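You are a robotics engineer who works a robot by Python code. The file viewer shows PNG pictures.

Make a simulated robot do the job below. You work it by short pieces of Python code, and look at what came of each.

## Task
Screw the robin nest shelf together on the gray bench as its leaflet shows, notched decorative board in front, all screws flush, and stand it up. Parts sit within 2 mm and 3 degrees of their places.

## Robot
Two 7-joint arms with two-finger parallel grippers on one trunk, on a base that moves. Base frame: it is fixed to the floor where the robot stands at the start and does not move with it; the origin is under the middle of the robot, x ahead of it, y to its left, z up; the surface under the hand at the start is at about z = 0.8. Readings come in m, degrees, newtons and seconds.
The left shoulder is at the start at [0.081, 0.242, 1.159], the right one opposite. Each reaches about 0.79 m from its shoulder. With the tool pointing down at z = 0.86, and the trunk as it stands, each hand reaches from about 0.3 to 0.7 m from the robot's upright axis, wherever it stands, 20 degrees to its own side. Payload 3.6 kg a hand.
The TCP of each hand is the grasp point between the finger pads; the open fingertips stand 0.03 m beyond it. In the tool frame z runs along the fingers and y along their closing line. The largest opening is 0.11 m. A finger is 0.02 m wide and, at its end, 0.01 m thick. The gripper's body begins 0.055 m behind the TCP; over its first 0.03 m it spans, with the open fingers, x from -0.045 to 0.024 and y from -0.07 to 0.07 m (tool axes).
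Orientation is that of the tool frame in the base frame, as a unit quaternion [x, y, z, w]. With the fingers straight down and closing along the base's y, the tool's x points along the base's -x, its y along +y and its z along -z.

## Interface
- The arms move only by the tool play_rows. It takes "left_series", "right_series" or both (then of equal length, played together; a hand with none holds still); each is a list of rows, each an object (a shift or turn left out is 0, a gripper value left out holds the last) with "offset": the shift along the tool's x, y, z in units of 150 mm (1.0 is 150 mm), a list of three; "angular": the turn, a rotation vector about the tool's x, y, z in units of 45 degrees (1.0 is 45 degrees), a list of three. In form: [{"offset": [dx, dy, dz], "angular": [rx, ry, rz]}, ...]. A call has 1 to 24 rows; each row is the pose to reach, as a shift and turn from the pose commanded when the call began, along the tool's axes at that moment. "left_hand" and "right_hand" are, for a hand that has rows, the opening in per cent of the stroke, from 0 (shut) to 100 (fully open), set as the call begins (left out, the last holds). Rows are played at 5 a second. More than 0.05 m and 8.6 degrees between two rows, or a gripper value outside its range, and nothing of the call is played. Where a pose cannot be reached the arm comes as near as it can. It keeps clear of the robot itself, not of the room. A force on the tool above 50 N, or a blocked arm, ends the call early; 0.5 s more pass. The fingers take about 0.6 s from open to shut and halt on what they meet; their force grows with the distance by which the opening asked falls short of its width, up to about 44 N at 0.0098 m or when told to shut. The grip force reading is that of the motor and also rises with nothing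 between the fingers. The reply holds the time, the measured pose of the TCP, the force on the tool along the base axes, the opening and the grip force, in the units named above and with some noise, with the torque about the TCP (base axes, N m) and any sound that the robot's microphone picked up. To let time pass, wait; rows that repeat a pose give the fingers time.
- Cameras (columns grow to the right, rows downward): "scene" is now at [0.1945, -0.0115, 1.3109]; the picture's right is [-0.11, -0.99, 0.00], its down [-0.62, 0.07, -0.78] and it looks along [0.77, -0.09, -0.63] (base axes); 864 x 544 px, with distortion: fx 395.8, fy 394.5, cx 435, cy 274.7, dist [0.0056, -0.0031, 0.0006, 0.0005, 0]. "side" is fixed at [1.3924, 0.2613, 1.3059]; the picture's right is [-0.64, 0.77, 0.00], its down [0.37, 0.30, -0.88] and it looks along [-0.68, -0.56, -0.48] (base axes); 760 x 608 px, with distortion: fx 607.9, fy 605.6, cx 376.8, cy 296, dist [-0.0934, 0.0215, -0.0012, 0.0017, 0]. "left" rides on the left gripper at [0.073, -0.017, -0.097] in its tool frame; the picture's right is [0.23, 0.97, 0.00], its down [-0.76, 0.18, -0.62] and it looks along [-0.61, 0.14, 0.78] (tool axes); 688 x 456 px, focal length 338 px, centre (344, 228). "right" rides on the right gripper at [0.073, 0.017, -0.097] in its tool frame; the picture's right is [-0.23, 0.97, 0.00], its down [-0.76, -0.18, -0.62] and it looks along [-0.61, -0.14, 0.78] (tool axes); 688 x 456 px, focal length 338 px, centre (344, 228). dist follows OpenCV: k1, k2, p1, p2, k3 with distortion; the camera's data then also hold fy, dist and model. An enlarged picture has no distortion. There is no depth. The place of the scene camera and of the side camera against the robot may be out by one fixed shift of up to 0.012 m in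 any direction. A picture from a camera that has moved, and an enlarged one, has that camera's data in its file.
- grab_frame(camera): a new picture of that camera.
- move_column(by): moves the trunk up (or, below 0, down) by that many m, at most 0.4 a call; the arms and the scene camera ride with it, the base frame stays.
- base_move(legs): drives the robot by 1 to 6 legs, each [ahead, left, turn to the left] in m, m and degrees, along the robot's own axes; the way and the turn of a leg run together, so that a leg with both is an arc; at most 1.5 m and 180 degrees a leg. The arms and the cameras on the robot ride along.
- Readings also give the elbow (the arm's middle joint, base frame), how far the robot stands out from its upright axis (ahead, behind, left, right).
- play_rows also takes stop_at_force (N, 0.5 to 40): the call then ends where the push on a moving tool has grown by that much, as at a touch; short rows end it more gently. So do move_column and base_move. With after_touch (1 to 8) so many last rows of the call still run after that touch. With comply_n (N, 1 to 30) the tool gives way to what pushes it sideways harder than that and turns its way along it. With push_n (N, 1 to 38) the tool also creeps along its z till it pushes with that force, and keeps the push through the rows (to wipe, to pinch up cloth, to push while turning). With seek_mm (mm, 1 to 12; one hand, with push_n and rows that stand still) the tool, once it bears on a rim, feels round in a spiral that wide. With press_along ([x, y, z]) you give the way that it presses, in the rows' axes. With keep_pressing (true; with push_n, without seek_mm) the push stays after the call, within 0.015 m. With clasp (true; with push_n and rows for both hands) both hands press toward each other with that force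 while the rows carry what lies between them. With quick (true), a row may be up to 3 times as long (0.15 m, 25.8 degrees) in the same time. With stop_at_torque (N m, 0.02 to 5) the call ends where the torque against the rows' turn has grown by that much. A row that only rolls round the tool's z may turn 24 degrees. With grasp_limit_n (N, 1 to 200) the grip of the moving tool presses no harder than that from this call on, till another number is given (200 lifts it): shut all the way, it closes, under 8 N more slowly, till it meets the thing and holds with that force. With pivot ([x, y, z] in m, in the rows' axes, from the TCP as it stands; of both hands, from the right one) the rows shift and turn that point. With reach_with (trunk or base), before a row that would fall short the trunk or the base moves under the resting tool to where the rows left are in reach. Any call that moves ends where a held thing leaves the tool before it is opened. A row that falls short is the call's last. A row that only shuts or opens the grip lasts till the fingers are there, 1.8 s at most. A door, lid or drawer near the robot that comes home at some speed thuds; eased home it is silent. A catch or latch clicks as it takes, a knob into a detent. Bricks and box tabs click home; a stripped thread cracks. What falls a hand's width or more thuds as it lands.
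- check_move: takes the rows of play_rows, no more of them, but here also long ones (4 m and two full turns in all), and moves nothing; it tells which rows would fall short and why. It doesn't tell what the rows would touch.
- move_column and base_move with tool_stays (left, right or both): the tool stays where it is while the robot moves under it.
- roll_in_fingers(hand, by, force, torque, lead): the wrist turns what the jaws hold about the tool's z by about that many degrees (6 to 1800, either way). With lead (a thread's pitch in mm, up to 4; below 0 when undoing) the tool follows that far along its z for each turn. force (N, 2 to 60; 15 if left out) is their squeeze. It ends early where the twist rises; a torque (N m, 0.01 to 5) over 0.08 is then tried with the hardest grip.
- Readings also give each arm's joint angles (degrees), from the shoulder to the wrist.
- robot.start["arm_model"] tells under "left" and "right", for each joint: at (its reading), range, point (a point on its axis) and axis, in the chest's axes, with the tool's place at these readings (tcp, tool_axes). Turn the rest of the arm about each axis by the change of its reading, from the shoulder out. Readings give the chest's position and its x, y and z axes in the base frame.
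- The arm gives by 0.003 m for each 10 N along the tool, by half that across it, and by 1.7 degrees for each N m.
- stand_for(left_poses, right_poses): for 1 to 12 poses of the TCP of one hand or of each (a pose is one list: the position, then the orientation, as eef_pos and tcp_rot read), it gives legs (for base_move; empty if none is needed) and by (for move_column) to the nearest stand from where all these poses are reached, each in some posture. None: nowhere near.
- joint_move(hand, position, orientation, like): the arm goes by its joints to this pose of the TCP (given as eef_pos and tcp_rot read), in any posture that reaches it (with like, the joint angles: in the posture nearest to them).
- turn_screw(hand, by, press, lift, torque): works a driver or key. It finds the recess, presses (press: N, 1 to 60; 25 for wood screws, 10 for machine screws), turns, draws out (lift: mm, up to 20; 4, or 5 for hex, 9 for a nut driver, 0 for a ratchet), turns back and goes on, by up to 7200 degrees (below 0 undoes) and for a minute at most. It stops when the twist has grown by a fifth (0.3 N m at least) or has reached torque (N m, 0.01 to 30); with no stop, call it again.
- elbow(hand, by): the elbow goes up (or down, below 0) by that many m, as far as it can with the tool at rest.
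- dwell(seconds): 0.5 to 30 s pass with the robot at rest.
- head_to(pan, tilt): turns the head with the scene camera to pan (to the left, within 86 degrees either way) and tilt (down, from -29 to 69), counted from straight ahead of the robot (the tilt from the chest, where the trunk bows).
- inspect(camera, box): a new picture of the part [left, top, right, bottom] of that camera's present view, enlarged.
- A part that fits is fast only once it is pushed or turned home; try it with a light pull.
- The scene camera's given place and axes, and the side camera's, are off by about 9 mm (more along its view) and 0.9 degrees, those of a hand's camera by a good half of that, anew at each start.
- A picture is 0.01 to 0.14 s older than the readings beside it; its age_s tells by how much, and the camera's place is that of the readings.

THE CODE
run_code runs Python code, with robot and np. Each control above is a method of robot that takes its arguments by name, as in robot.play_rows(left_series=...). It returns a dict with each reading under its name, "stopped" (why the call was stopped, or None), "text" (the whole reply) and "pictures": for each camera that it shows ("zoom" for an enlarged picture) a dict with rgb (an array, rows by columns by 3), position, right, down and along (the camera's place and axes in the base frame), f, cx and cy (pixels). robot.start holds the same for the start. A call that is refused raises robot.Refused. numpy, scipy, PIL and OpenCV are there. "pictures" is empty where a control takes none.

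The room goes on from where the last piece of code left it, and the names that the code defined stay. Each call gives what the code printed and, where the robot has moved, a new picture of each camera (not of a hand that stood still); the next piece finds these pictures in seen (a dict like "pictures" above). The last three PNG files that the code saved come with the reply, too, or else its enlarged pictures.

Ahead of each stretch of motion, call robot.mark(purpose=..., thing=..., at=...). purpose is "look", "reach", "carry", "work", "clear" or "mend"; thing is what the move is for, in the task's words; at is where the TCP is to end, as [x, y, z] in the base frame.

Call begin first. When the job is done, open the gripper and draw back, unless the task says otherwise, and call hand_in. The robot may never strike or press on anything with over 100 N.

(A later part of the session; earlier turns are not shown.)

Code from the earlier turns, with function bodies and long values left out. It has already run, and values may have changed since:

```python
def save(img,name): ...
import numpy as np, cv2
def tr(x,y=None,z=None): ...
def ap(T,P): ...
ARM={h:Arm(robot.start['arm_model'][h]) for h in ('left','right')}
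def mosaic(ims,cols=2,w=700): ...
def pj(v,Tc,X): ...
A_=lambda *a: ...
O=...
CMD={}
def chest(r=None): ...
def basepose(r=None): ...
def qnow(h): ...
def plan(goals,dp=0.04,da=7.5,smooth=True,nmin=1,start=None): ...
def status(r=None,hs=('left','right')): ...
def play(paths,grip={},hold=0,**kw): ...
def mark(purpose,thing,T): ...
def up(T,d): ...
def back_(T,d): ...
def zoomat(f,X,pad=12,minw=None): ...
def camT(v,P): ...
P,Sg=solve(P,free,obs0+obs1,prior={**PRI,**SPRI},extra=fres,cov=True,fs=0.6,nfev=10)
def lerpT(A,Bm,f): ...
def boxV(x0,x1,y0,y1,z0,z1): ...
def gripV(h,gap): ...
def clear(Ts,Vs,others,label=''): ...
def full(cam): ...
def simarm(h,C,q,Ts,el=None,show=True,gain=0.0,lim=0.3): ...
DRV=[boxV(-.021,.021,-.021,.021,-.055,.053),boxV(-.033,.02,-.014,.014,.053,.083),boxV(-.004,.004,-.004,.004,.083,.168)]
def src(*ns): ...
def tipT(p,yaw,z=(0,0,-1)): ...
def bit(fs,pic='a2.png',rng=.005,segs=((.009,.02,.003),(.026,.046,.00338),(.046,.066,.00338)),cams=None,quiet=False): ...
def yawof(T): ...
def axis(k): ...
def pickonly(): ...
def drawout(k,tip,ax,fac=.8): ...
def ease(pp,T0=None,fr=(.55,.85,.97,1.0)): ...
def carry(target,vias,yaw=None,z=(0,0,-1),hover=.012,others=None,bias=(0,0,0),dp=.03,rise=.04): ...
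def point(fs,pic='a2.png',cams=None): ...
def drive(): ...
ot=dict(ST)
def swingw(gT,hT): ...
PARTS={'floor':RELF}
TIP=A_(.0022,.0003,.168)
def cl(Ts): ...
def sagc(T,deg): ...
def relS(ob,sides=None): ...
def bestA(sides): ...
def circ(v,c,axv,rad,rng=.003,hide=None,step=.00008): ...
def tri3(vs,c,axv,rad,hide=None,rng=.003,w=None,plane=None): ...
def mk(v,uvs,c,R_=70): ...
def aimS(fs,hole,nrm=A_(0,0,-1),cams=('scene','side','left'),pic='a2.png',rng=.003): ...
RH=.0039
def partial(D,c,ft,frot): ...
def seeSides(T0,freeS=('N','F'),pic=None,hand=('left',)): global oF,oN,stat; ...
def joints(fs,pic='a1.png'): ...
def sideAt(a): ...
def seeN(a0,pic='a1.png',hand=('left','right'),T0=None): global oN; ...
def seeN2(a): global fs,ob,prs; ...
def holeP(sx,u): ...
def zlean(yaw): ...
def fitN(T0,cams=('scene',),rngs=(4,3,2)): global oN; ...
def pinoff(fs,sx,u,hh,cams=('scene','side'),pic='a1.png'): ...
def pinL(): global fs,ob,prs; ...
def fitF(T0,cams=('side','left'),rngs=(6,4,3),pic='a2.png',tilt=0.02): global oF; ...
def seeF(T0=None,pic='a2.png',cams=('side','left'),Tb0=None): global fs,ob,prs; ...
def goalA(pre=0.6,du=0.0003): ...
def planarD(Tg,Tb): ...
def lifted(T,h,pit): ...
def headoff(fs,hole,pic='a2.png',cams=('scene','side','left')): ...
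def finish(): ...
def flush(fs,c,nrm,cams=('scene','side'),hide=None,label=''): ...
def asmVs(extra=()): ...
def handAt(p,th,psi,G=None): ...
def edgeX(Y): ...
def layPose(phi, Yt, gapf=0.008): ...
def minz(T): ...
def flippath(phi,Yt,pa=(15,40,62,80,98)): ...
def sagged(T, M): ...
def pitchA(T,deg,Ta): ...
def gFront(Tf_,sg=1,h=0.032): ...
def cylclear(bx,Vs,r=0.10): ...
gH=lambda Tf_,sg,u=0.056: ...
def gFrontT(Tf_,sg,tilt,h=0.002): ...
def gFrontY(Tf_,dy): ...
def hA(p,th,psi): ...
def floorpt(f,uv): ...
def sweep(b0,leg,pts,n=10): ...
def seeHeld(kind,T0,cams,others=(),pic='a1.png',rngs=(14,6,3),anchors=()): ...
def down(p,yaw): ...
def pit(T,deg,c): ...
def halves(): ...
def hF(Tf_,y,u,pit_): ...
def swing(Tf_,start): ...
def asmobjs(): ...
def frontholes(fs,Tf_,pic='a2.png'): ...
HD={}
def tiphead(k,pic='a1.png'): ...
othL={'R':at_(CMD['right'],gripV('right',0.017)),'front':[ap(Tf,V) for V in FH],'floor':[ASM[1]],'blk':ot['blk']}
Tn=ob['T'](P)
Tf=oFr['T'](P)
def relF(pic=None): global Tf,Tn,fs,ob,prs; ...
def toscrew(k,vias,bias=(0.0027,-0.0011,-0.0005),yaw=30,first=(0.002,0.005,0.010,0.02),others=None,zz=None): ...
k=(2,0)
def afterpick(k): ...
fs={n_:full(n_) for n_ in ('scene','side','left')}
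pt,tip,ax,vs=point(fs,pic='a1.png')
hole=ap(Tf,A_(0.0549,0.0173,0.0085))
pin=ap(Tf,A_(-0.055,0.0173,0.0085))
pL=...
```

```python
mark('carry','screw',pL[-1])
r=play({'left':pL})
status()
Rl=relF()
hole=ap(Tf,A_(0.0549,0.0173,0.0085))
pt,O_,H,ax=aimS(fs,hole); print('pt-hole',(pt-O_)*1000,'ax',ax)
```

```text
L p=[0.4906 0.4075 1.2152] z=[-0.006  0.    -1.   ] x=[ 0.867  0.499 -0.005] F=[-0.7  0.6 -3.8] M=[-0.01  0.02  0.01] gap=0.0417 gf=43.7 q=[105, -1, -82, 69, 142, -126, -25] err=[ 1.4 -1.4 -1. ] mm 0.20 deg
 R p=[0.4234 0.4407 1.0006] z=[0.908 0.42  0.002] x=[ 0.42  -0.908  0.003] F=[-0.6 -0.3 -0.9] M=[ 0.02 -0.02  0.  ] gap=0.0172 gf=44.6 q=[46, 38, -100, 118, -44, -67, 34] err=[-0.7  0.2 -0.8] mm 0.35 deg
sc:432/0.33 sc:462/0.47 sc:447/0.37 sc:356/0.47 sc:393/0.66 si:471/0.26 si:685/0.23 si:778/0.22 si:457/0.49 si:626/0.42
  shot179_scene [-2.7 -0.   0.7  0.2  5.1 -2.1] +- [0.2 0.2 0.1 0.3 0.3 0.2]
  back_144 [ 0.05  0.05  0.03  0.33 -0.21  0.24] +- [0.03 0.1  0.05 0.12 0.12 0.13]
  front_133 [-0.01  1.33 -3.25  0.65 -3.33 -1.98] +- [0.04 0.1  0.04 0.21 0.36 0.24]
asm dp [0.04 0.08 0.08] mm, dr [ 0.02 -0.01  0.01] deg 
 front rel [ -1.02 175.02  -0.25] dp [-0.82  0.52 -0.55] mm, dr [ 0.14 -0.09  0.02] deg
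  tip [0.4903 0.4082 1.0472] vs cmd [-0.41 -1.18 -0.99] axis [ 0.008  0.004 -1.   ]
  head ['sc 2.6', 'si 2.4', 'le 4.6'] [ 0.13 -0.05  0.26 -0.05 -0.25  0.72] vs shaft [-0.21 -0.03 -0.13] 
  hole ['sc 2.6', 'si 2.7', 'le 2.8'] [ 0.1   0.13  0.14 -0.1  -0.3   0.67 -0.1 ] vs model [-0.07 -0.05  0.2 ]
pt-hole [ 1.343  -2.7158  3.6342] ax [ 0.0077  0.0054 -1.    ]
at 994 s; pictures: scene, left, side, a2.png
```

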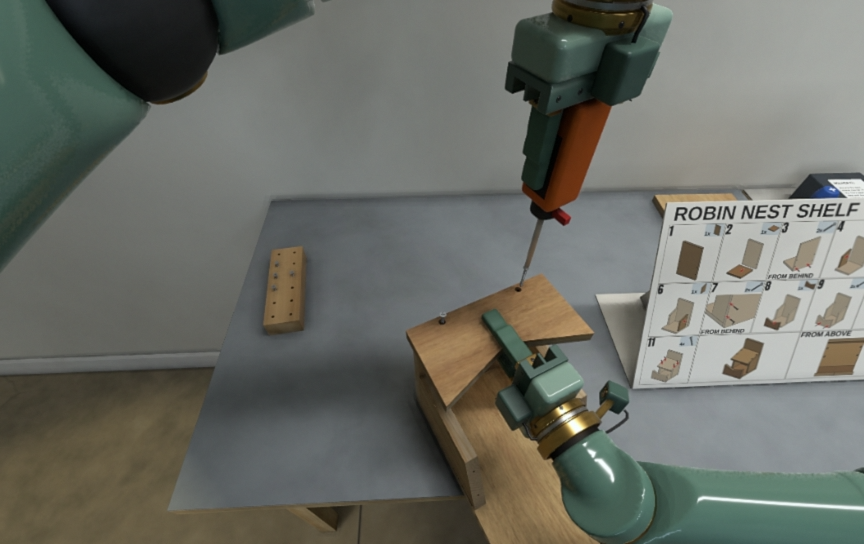

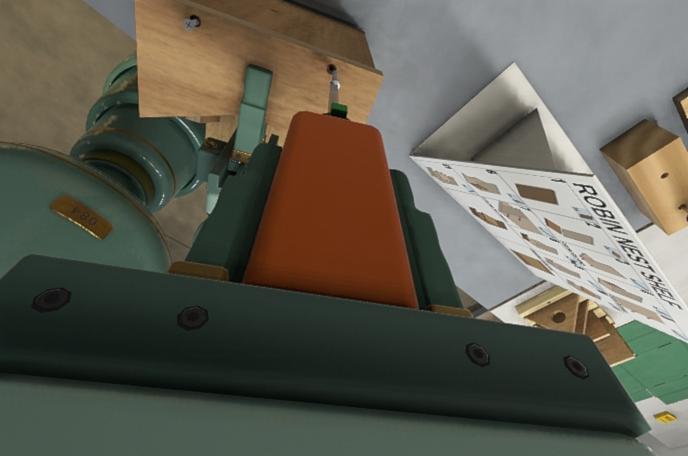

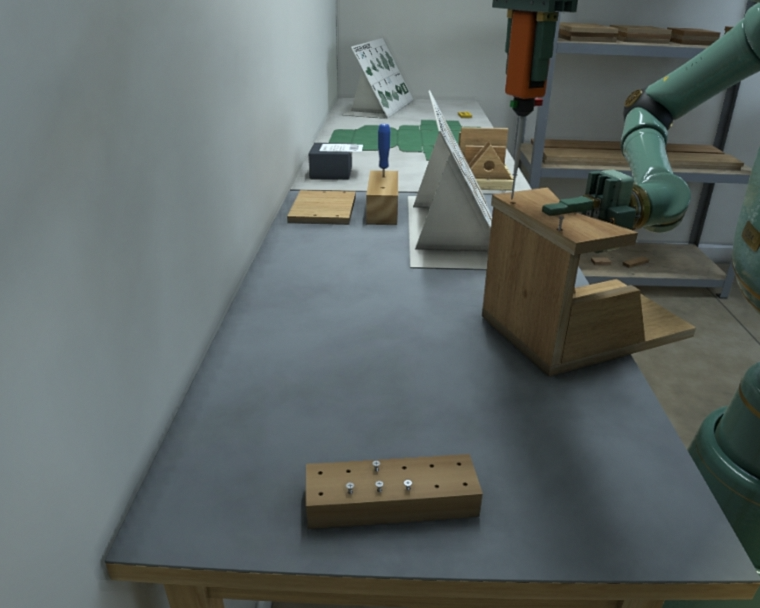

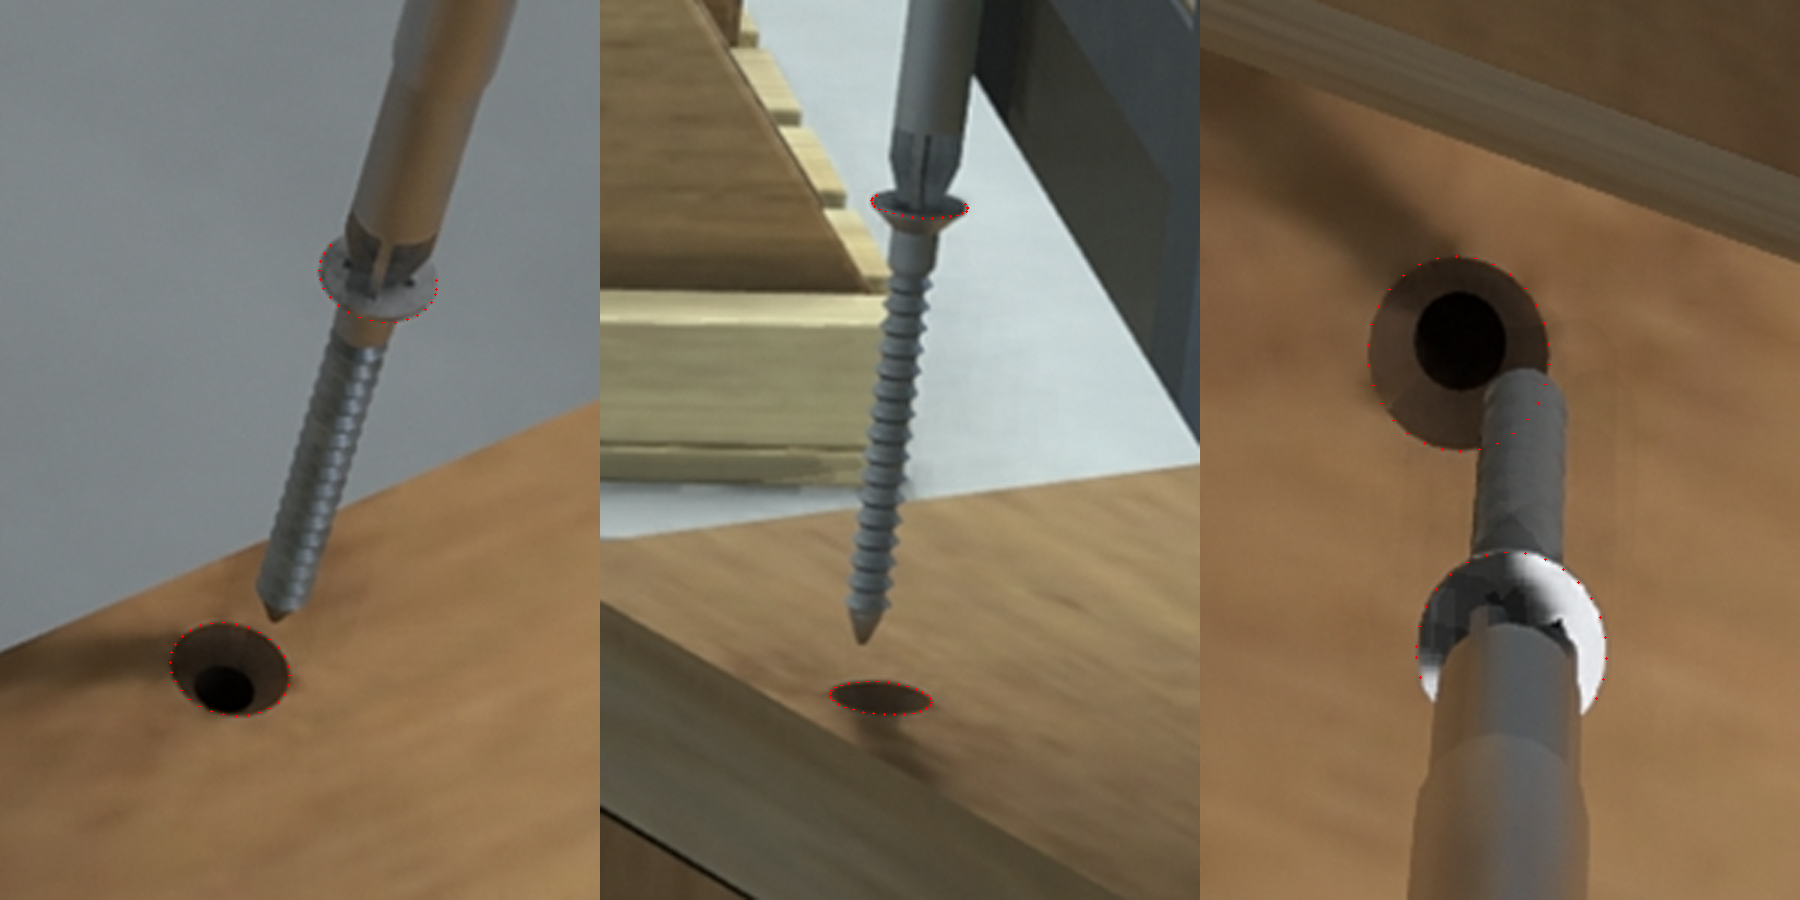

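```python
def nudge(d,purpose='carry',thing='screw'):
    L0=CMD['left']; g=tr(np.array(d))@L0
    mark(purpose,thing,g)
    play({'left':[lerpT(L0,g,0.5),lerpT(L0,g,0.9),g]})
nudge(A_(-0.0011,0.0017,0.0))
fs={n_:full(n_) for n_ in ('scene','side','left')}
pt,O_,H,ax=aimS(fs,hole); print('pt-hole',(pt-O_)*1000,'ax',ax)
```

```text
tip [0.4894 0.4097 1.0471] vs cmd [-0.25 -1.35 -1.09] axis [ 0.004  0.013 -1.   ]
  head ['sc 2.6', 'si 2.5', 'le 3.9', 'le 4.0'] [ 0.17 -0.11  0.24 -0.   -0.04  0.35 -0.04  0.35] vs shaft [-0.01 -0.26 -1.06] 
  hole ['sc 2.4', 'si 2.6', 'le 2.8', 'le 2.8'] [ 0.14 -0.04  0.23 -0.05 -0.08  0.35 -0.08  0.35  0.01] vs model [-0.26 -0.4  -0.02]
pt-hole [ 0.7095 -0.8727  2.825 ] ax [ 0.0054  0.0111 -0.9999]
at 995 s; pictures: scene, side
```

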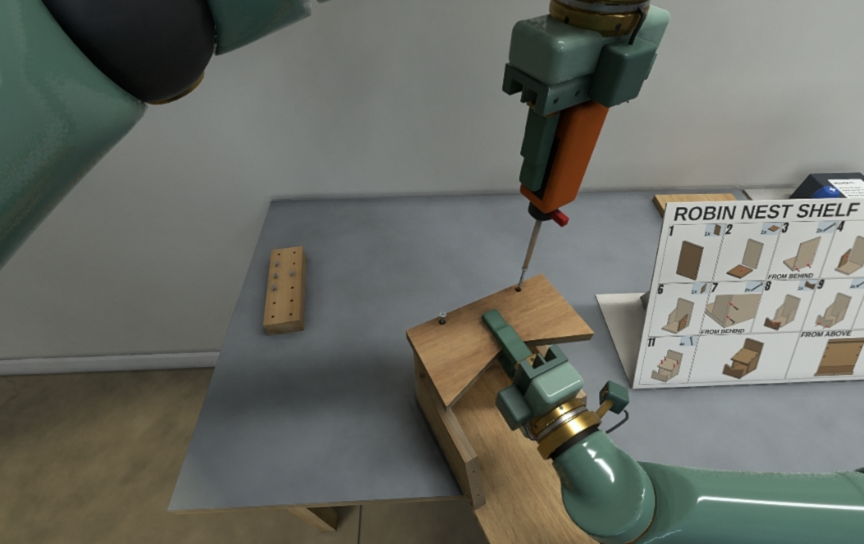

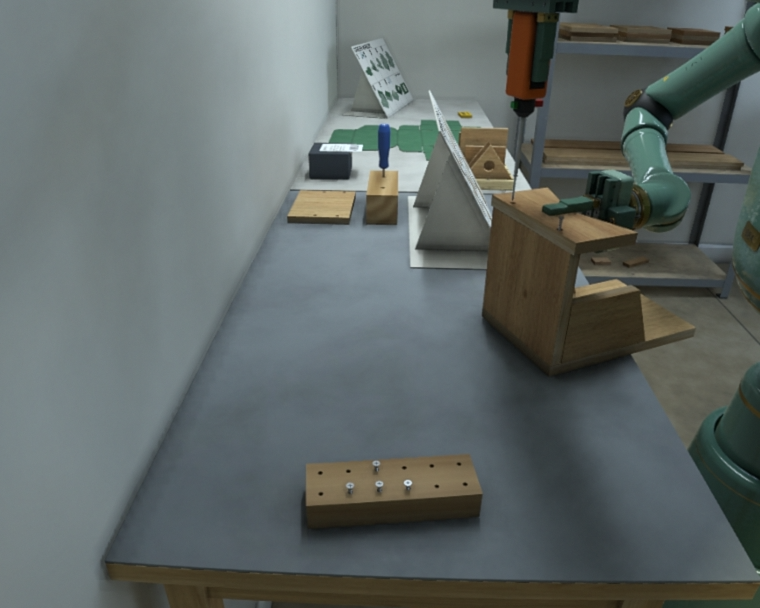

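```python
drive()
Rl=relF(pic='a1.png')
```

```text
STOPPED: the driver has come to a stand: the screw is home, or wants a harder push
  > turned: 0.0
took 31.5
 L p=[0.4883 0.4098 1.1752] z=[-0.006 -0.003 -1.   ] x=[ 0.853  0.521 -0.006] F=[-0.4  0.2 -3. ] M=[ 0.02 -0.1   0.  ] gap=0.0417 gf=43.5 q=[100, 0, -83, 73, 136, -122, -24] err=[  0.1  -0.8 -41. ] mm 1.43 deg
 R p=[0.4236 0.4411 1.0002] z=[ 0.909  0.416 -0.001] x=[ 0.416 -0.909 -0.001] F=[-0.9  0.5 -5. ] M=[-0.08  0.06 -0.11] gap=0.0172 gf=44.2 q=[46, 38, -100, 118, -43, -67, 33] err=[-0.5  0.5 -1.2] mm 0.11 deg
sc:441/0.33 sc:469/0.50 sc:456/0.35 sc:360/0.43 sc:426/0.73 si:470/0.24 si:685/0.17 si:788/0.19 si:472/0.48 si:625/0.40
  shot194_scene [-2.3 -0.1  0.9 -0.3  5.  -2.3] +- [0.2 0.2 0.1 0.3 0.3 0.2]
  back_145 [ 0.14  0.36 -0.23  0.15  1.28 -0.2 ] +- [0.03 0.09 0.05 0.12 0.12 0.13]
  front_133 [ 0.05  1.32 -3.83  0.43  1.28 -7.39] +- [0.04 0.1  0.04 0.22 0.37 0.23]
asm dp [ 0.16  0.33 -0.39] mm, dr [ 0.01  0.07 -0.01] deg 
 front rel [ -0.61 174.68   0.2 ] dp [-0.41  0.18 -0.1 ] mm, dr [-0.03 -0.37 -0.06] deg
at 1026 s; pictures: scene, left, side, a1.png
```

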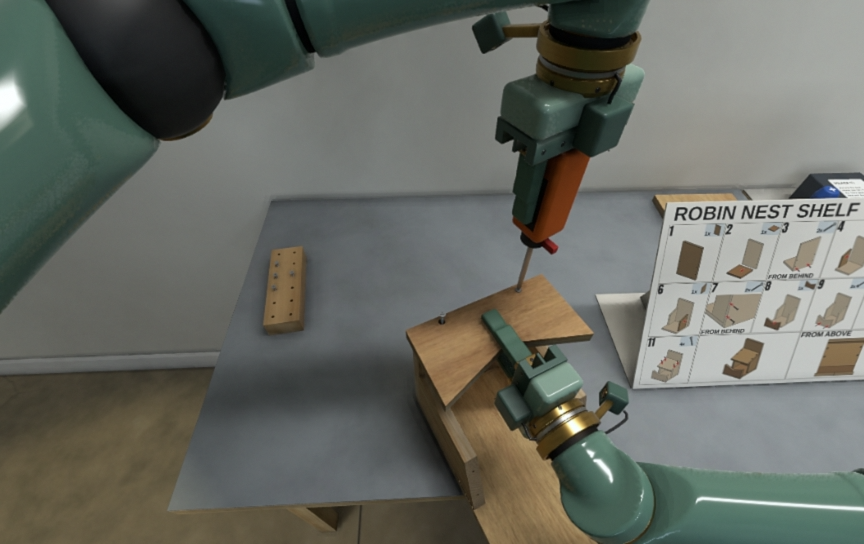

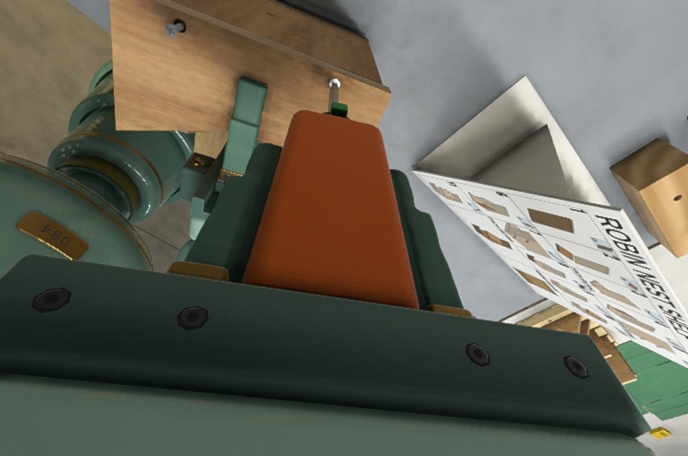

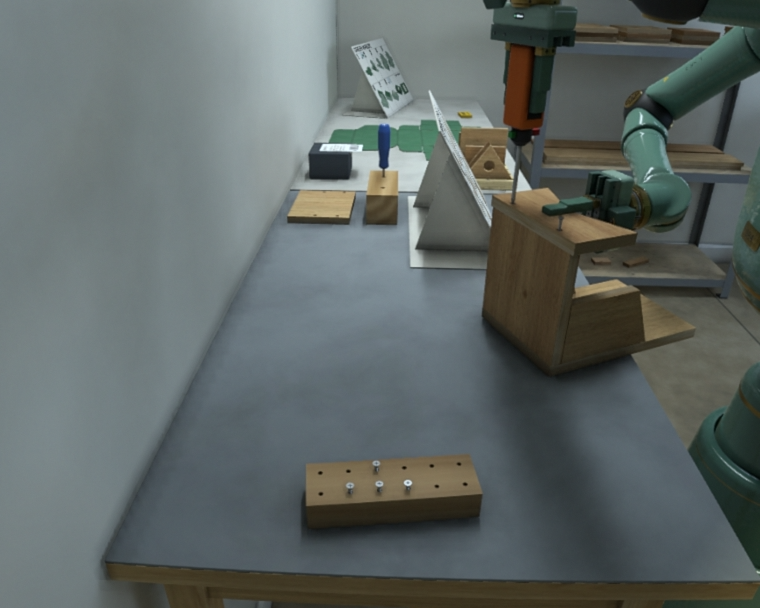

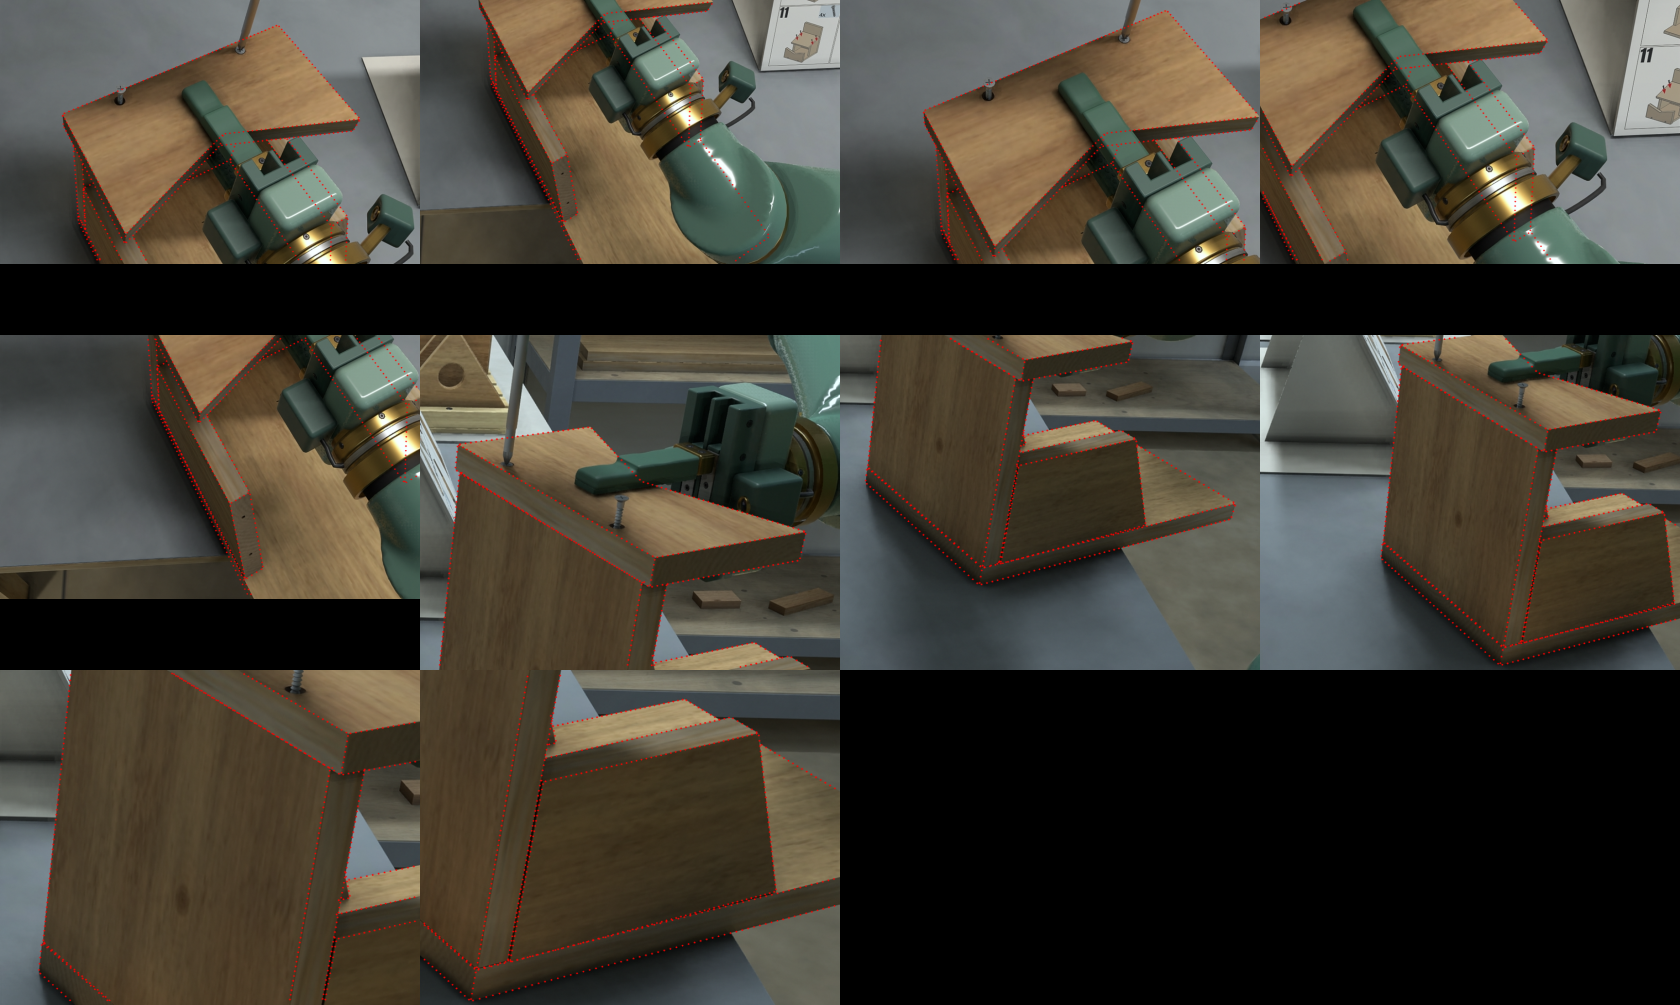

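```python
def headat(c,nrm=A_(0,0,-1),cams=('scene','side'),fs_=None,pic='a2.png',rng=0.002):
    fs_=fs_ or {n_:full(n_) for n_ in cams}
    vs=[zoomat(fs_[n_],np.array([c]),8) for n_ in cams]
    H,q,r_,uv=tri3(vs,c,nrm,RH,rng=rng,plane=0.3)
    print('head',q,r_,((H-c)*1000).round(2))
    if pic: save(np.hstack([mk(v,[a],c,45) for v,a in zip(vs,uv)]),pic)
    return H
hp=headat(ap(Tf,A_(-0.055,0.0173+0.016,0.0085)),fs_=fs)
L0=CMD['left']; y0=yawof(L0)
zz=A_(-0.004,-0.002,-1)
g=tipT(hp+A_(0.0012,-0.0022,0.0045),y0,zz)
pre=[back_(L0,h_) for h_ in (0.004,0.012)]
pL=pre+ease(plan({'left':[up(L0,0.04),tipT((hp+ap(L0,TIP))/2+A_(0.008,0.004,0.045),y0,zz),up(g,0.022),g]},dp=0.025,start={'left':pre[-1]})['left'])
clear(pL[2:],gripV('left',0.042)+DRV,othL)
R0=CMD['right']; pR=[up(R0,-0.0003)]+[up(R0,-0.0006)]*(len(pL)-1)
mark('reach','screw',g)
play({'left':pL,'right':pR}); status()
fs={n_:full(n_) for n_ in ('scene','side','left')}
tip,ax,vs=bit(fs,pic='a1.png',quiet=True)
hp=headat(hp,cams=('scene','side','left'),fs_=fs); print('tip-head',(tip-hp)*1000)
ims=flush(fs,ap(Tf,A_(0.0549,0.0173,0.0085)),A_(0,0,-1),label='far'); save(np.hstack(ims),'a3.png')
```

```text
head ['sc 2.2', 'si 1.6'] [ 0.04 -0.04  0.04  0.09 -0.2 ] [-0.23 -0.32  0.66]
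clear  10 {'R': '42@9', 'front': '23@9', 'floor': '39@9', 'blk': '325@9', 'pin': '4@9'}
 L p=[0.4449 0.5089 1.1948] z=[-0.006 -0.003 -1.   ] x=[ 0.853  0.521 -0.006] F=[-0.5  0.6 -3.8] M=[ 0.02 -0.02  0.04] gap=0.0417 gf=43.3 q=[104, 20, -84, 102, 143, -120, -15] err=[ 1.6  1.1 -1.4] mm 0.11 deg
 R p=[0.424  0.4404 1.0002] z=[ 0.907  0.42  -0.002] x=[ 0.42  -0.907  0.   ] F=[-0.4 -1.2 -2.5] M=[-0.04  0.08  0.01] gap=0.0172 gf=43.8 q=[46, 38, -100, 118, -43, -67, 34] err=[-0.1 -0.1 -0.6] mm 0.28 deg
  tip [0.4447 0.5095 1.0268] vs cmd [ 0.03  1.09 -1.38] axis [ 0.008  0.005 -1.   ]
head ['sc 2.2', 'si 1.4', 'le 2.7'] [ 0.01 -0.05  0.19  0.   -0.3   0.22 -0.  ] [ 0.03 -0.27  0.01]
tip-head [ 1.1968 -0.8369  3.1139]
far ['sc 1.9', 'si 1.6'] [-0.01  0.09 -0.07 -0.06] off [ 0.38 -0.16  0.29] proud 0.29
at 1029 s; pictures: scene, left, side, a2.png, a3.png
```

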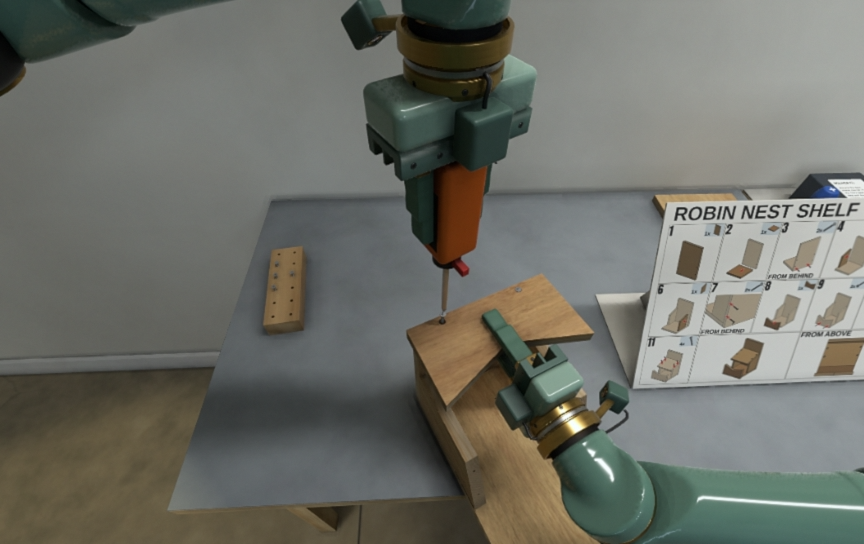

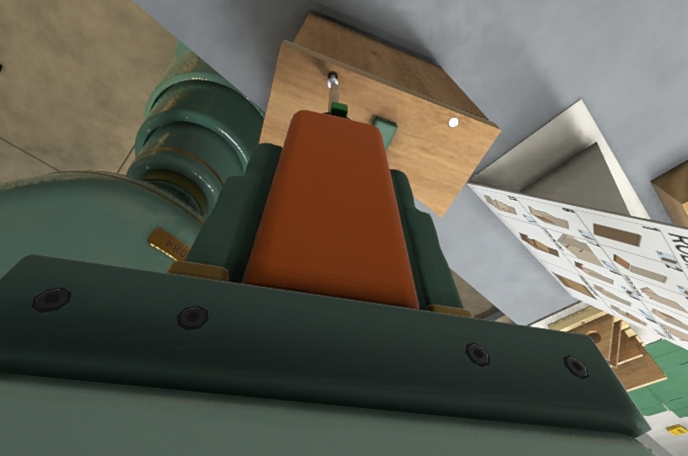

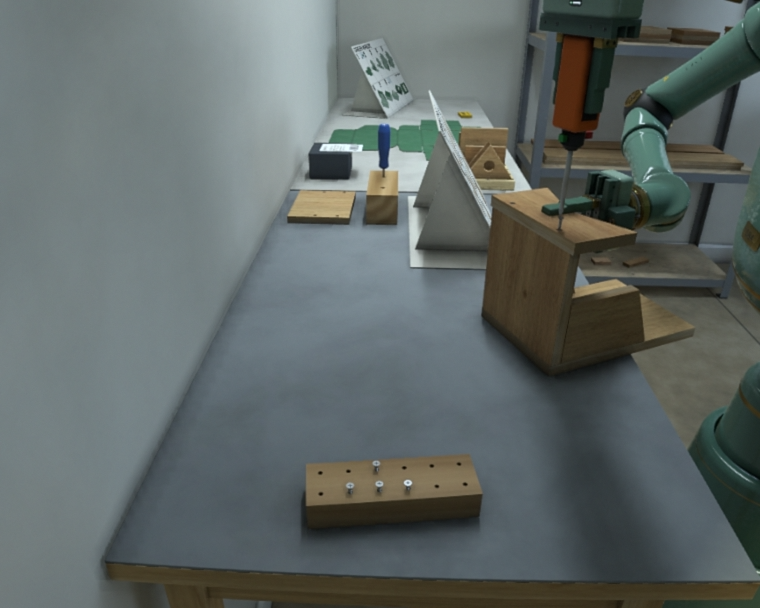

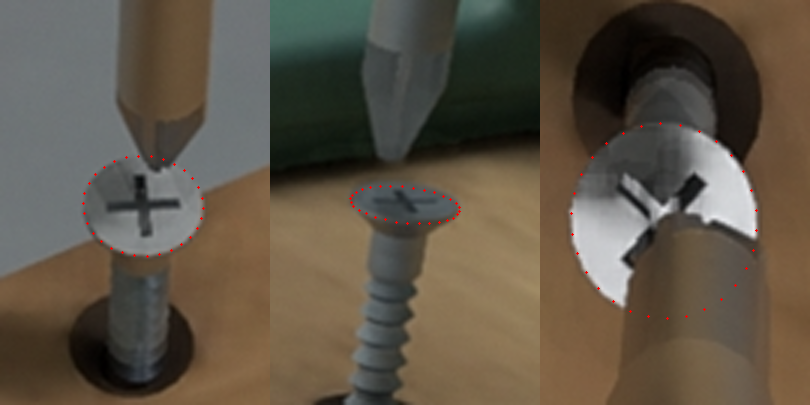

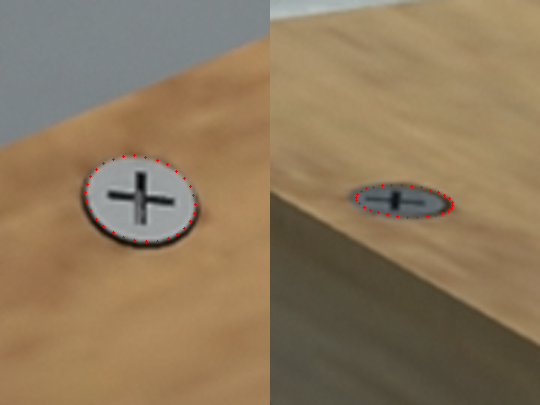

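```python
finish()
Rl=relF(pic=None)
ims=flush(fs,ap(Tf,A_(-0.0551,0.0173,0.0085)),A_(0,0,-1),label='near',hide=0.003); save(np.hstack(ims),'a3.png')
```

```text
STOPPED: the driver has come to a stand: the screw is home, or wants a harder push
  > turned: 0.0
took 26.799999999999955 turned 1.281651732603141
 L p=[0.4443 0.5079 1.1753] z=[-0.004  0.002 -1.   ] x=[ 0.841  0.54  -0.003] F=[-0.   0.9 -3.3] M=[ 0.03 -0.09 -0.03] gap=0.0417 gf=43.5 q=[103, 20, -85, 103, 140, -118, -15] err=[  1.    0.1 -20.9] mm 1.30 deg
 R p=[0.4239 0.4405 1.0002] z=[0.908 0.419 0.   ] x=[ 0.419 -0.908  0.   ] F=[-1.3 -0.2 -3.7] M=[-0.02  0.08 -0.02] gap=0.0172 gf=44.2 q=[46, 38, -100, 118, -43, -67, 34] err=[-0.2 -0.1 -0.6] mm 0.22 deg
sc:433/0.36 sc:457/0.48 sc:444/0.36 sc:360/0.42 sc:404/0.69 si:485/0.22 si:685/0.17 si:786/0.18 si:478/0.48 si:628/0.43
  shot197_scene [-2.4 -0.2  0.9 -0.6  5.  -2.4] +- [0.2 0.2 0.1 0.3 0.3 0.2]
  back_146 [ 0.41 -0.2  -0.26  0.13  1.36  0.52] +- [0.03 0.09 0.05 0.12 0.12 0.13]
  front_133 [ 0.35  0.85 -3.82  0.44  0.76 -6.56] +- [0.04 0.1  0.04 0.22 0.36 0.24]
asm dp [ 0.39 -0.14 -0.43] mm, dr [0.01 0.08 0.03] deg 
 front rel [ -0.62 174.75   0.14] dp [-0.42  0.25 -0.16] mm, dr [ 0.01 -0.37 -0.04] deg
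near ['sc 1.8', 'si 1.6'] [ 0.06 -0.17  0.15  0.1 ] off [ 0.14 -0.41 -0.17] proud -0.17
at 1055 s; pictures: scene, left, side, a3.png
```

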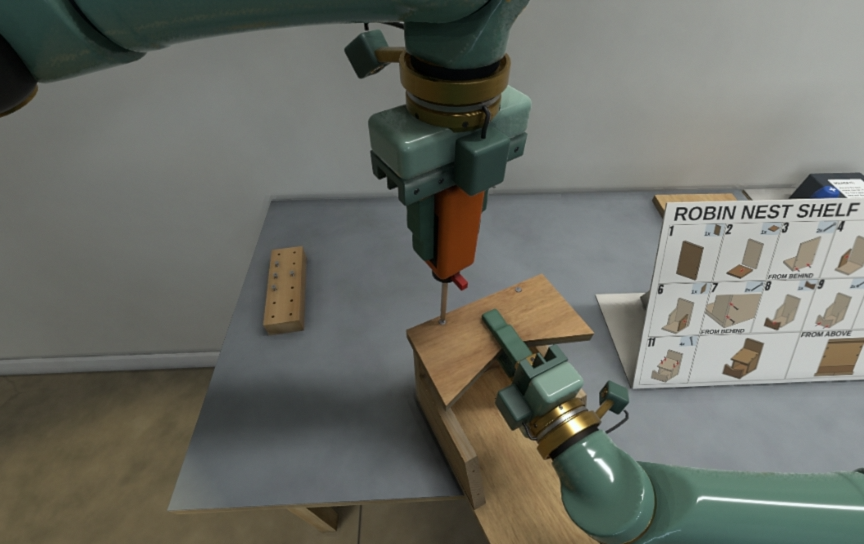

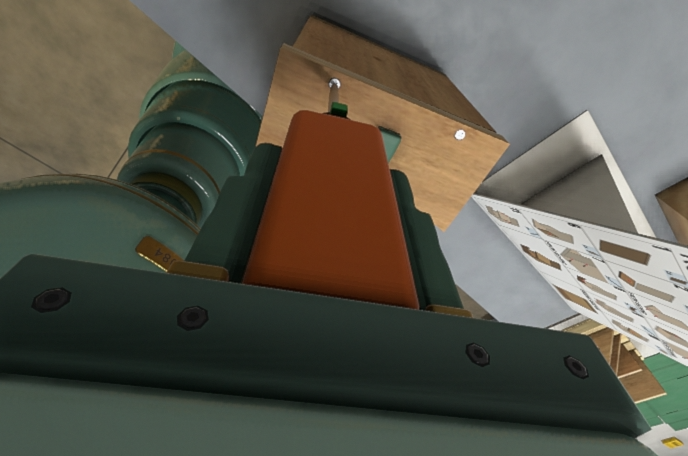

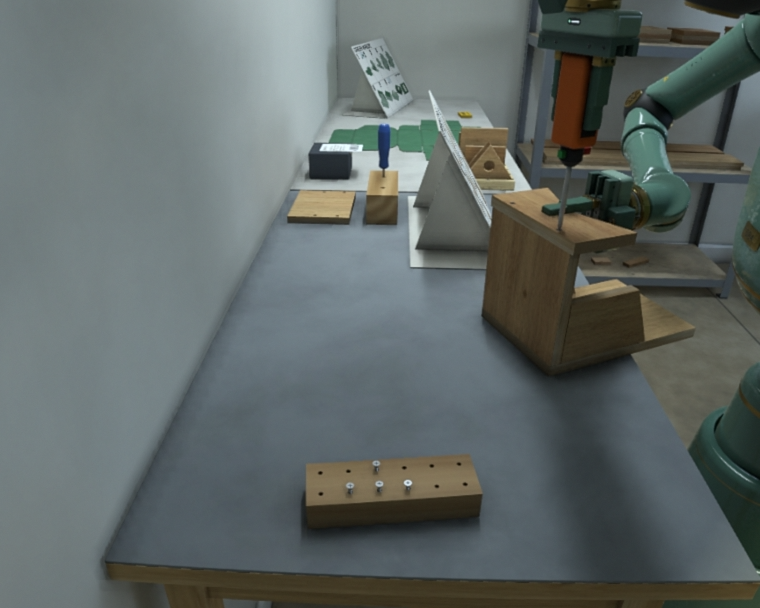

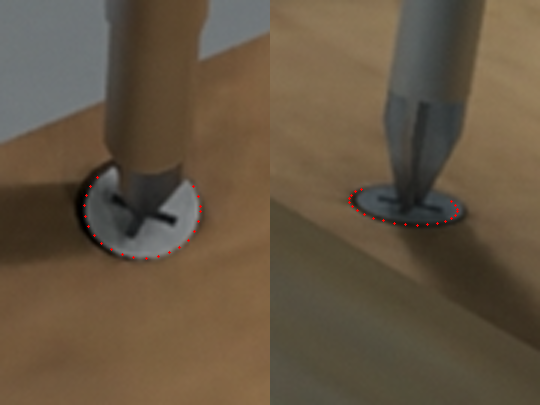

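```python
TLY=Tn.copy(); PARTS['front']=Rl.copy()
for k_,R_ in PARTS.items(): print(k_,R_.round(4).tolist())
print('side cam',camT(fs['side'],P)[:3,3],'scene',camT(fs['scene'],P)[:3,3],'chest',chest()[:3,3], basepose())
for n in ['dragto','pressT','flatgoal','locflat','quicksim','iksols','cylclear','chestAt','bodyV','sweep','ride','arcleg']:
    print('=====',n); src(n)
for k_ in ot: print(k_,[ (V.min(0).round(3).tolist(),V.max(0).round(3).tolist()) for V in ot[k_]])
print(O['roof']['T'](P))
```

```text
floor [[1.0, -0.0001, -0.0011, -0.0003], [0.0001, 1.0, 0.0016, 0.0005], [0.0011, -0.0016, 1.0, 0.0003], [0.0, 0.0, 0.0, 1.0]]
sideN [[1.0, 0.0, 0.0, 0.0833], [0.0, 1.0, 0.0, 0.0004], [0.0, 0.0, 1.0, 0.0182], [0.0, 0.0, 0.0, 1.0]]
sideF [[0.9999, 0.0, 0.0122, -0.0847], [0.0, 1.0, 0.0, 0.0004], [-0.0122, 0.0, 0.9999, 0.018], [0.0, 0.0, 0.0, 1.0]]
front [[1.0, 0.0008, -0.0064, -0.0006], [-0.0008, 1.0, -0.0001, 0.1748], [0.0064, 0.0001, 1.0, 0.0001], [0.0, 0.0, 0.0, 1.0]]
side cam [0.6532 1.2578 1.3006] scene [0.1842 0.5344 1.4092] chest [0.0644 0.5285 1.286 ] [ 0.0418  0.5332 -9.1   ]
===== dragto
dragto (ob, Tgoal, frac, push=18, dtilt=0, dp=0.015, h='right', loc=True) | ob 'T' [] P (1) =>T0 CMD h [] .copy (0) =>ds lerpT T0, Tgoal frac (3) =>Tm, Tm inv T0 (1) @ ds @ =>de | dtilt if_false de tr 0 0 0.03 (3) @ ro Ry dtilt (1) (1) @ tr 0 0 -0.03 (3) @ =>de | mark 'work' 'back board' 'floor board' 'roof board' ('back', 'floor', 'roof') bconst_key_map3 ob 'kind' [] [] de (3) ; | go h, de bmap1 dp, push ds :3 :3 T2 [] .T L0 (0, 0, -1) ext @ x L0 for =>x float x (1) app << END =>x ('dp', 'push_n', 'press_along') (4) =>r status h L1 ('hs',) (1) ; setflat ob, Tm (2) ; | loc if_false locflat ob (1) ; return_const0 return_const0 

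===== pressT
pressT (tip, yaw, tilt, cam=1) | dirz yaw, tilt (2) =>z, cam dirz yaw, tilt 90 + (2) * =>x mkT np .array tip (1) 0 0 0.01 np .sin np .radians tilt (1) (1) * L3 + 0.03 z * - ori z, x (2) (2) RET

===== flatgoal
flatgoal (kind, c, yaw) | tr 0 0 ZB (3) ro Rz yaw (1) (1) @ flatT kind P (2) @ =>T ap T verts kind P (2) (2) .mean 0 (1) =>m tr c 0 [] m 0 [] - c 1 [] m 1 [] - 0 (3) T @ RET

===== locflat
locflat (ob, span=(0.025, 0.03, 0.1), pic='a1.png', cams=('side', 'scene')) | P ob 'key' [] [] .copy (0) =>exp coarse ob, span cams c L0 for =>c full c (1) app << END =>c (3) ; L0 =>prs | cams for =>c, prs shoot c, ob L1 c 'side' bool(!=) if_false ANCH L1 >> L0 + ob L1 stat + (3) += =>prs << END | fit prs, ob 'key' [] L1 pic 450 ('pic', 'w') (4) ; print 'vs expected' P ob 'key' [] [] exp - 1000 * 'centre' objV ob P (2) .mean 0 (1) 'yaw' np .degrees P ob 'key' [] [] 2 [] (1) (6) ; prs RET 

===== quicksim
quicksim (h, C, q, Ts) | ARM h [] =>A inv C (1) =>Ci L0 =>Q 0 =>em | Ts for =>T | A .ik Ci, T @ q 8 2 ('it', 'margin') (4) un2 =>q2, e max em, e (2) =>em, q2 =>q, Q .append q (1) ; | e 0.03 bool(>) if_true << ; >> | END | np .array Q (1) =>Q, Q em np .minimum Q, A .rng None None bslice2 0 T2 [] - A .rng None None bslice2 1 T2 [] Q - (2) .min (0) T3 RET

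===== iksols
iksols (h, C, T, n=60, seed=0) | ARM h [] =>A np .random .RandomState seed (1) =>rs L0 =>S inv C (1) =>Ci | range n (1) for =>k | np .r_ rs .uniform 0 130 (2) rs .uniform 10 70 (2) rs .uniform -130 -20 (2) rs .uniform 40 130 (2) rs .uniform -160 160 3 (3) T5 [] =>q0, A .ik Ci, T @ q0 50 6 ('it', 'margin') (4) un2 =>q =>e | e 0.001 bool(<) if_true << all q T1 <c> make_function set_function_attribute8 S (0) (1) if_true << S .append q (1) ; << | END | S RET {| return_generator ; .0 for =>s np .abs q s - (1) .max (0) 18 > yield_value0 ; << END return_const1 | (3) reraise1}

===== cylclear
cylclear (bx, Vs, r=0.1) | np .vstack Vs V L0 for =>V samp V 9 (2) app << END =>V (1) =>X np .hypot X None None bslice2 0 T2 [] bx 0 [] - X None None bslice2 1 T2 [] bx 1 [] - (2) .min (0) r - RET 

===== chestAt
chestAt (x, y, a, dz=0) | min dz 0.217 (2) =>d tr x, y 0 (3) ro Rz a (1) (1) @ tr 0.061 0.277 d * - 0.0 1.1615 dz + (3) @ ro Ry 9.87 45.4 d * - (1) (1) @ RET

===== bodyV
bodyV (C, bx) | ap C boxV -0.15 0.15 -0.17 0.17 -0.33 0.1 (6) (2) ap tr bx 0 [] bx 1 [] 0 (3) boxV -0.11 0.11 -0.11 0.11 0.4 C (2, 3) [] 0.3 - (6) (2) L2 RET

===== sweep
sweep (b0, leg, pts, n=10) | L0 =>out | np .linspace 0 1 n 1 + (3) for =>f_ | leg 2 [] f_ * =>a np .radians a (1) =>th abs th (1) 1e-06 bool(<) if_false 1 >> np .sin th 2 / (1) th 2 / / =>k_ | Rz b0 2 [] a 2 / + (1) None 2 bslice2 None 2 bslice2 T2 [] np .array leg None 2 [:] (1) @ f_ * k_ * =>d | tr b0 0 [] d 0 [] + b0 1 [] d 1 [] + 0 (3) ro Rz b0 2 [] a + (1) (1) @ inv tr b0 0 [] b0 1 [] 0 (3) ro Rz b0 2 [] (1) (1) @ (1) @ =>Tn | out .append Tn A_ b0 0 [] d 0 [] + b0 1 [] d 1 [] + b0 2 [] a + (3) T2 (1) ; << | END | out RET

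===== ride
ride (fn, **kw) | CMD h bmap0 for =>h, h meas h (1) map_add2 << END =>m0 =>h took fn () bmap0 kw dict_merge1 (1) (1) =>r | CMD for =>h meas h (1) inv m0, h [] (1) @ CMD h [] @ CMD h []= << END | r RET 

===== arcleg
arcleg (frm, to) | Rz frm 2 [] unary_negative (1) None 2 bslice2 None 2 bslice2 T2 [] np .array to None 2 [:] (1) np .array frm None 2 [:] (1) - @ =>d, to 2 [] frm 2 [] - =>a np .radians a (1) =>th | abs th (1) 1e-06 bool(<) if_false 1 >> th 2 / np .sin th 2 / (1) / =>k Rz a unary_negative 2 / (1) None 2 bslice2 None 2 bslice2 T2 [] d @ k * =>v float v 0 [] (1) float v 1 [] (1) float a (1) L3 RET

bench [([0.293, -0.253, 0.768], [0.942, 0.888, 0.798])]
wall [([0.929, -0.612, 0.498], [1.046, 1.488, 1.698])]
leaflet [([0.438, -0.215, 0.8], [0.636, 0.205, 1.064])]
blk [([0.56, 0.748, 0.798], [0.747, 0.834, 0.842])]
dblk [([0.658, -0.213, 0.798], [0.73, -0.022, 0.868])]
near [([0.337, 0.735, 0.798], [0.356, 0.895, 0.893])]
far [([0.505, 0.736, 0.798], [0.523, 0.896, 0.893])]
[[-0.0028  1.      0.      0.7655]
 [-1.     -0.0028  0.     -0.1103]
 [ 0.      0.      1.      0.7983]
 [ 0.      0.      0.      1.    ]]
at 1055 s; pictures: none, as the robot has not moved
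```

```python
ot.pop('near',None); ot.pop('far',None)
A=ARM['right']; print([m for m in dir(A) if not m.startswith('_')])
out=A.fk(qnow('right')); print(len(out),[np.shape(o) for o in out])
def armpts(h,q=None,C=None):
    C=chest() if C is None else C; q=qnow(h) if q is None else q
    o=ARM[h].fk(q); Pp=ap(C,o[1]); Ax=(C[:3,:3]@np.array(o[2]).T).T
    return Pp,Ax
ims=[]
for cam in ('scene','side'):
    f=full(cam); im=f['rgb'].copy()
    for h in ('right','left'):
        Pp,Ax=armpts(h)
        pts=[Pp[3],Pp[4],Pp[5],Pp[6]]+[Pp[5]+s*Ax[5] for s in (-0.09,-0.06,0.06,0.09)]
        cols=[(255,0,0)]*4+[(0,0,255)]*2+[(255,255,0)]*2
        for p,c_ in zip(pj(f,camT(f,P),np.array(pts)),cols):
            if abs(p).max()<3000: cv2.circle(im,(int(p[0]),int(p[1])),3,c_,-1)
    ims.append(im)
save(ims[0],'a1.png'); save(ims[1],'a2.png')
```

```text
['T0', 'at', 'ax', 'fk', 'ik', 'pt', 'rng']
3 [(4, 4), (7, 3), (7, 3)]
at 1055 s; pictures: a1.png, a2.png
```

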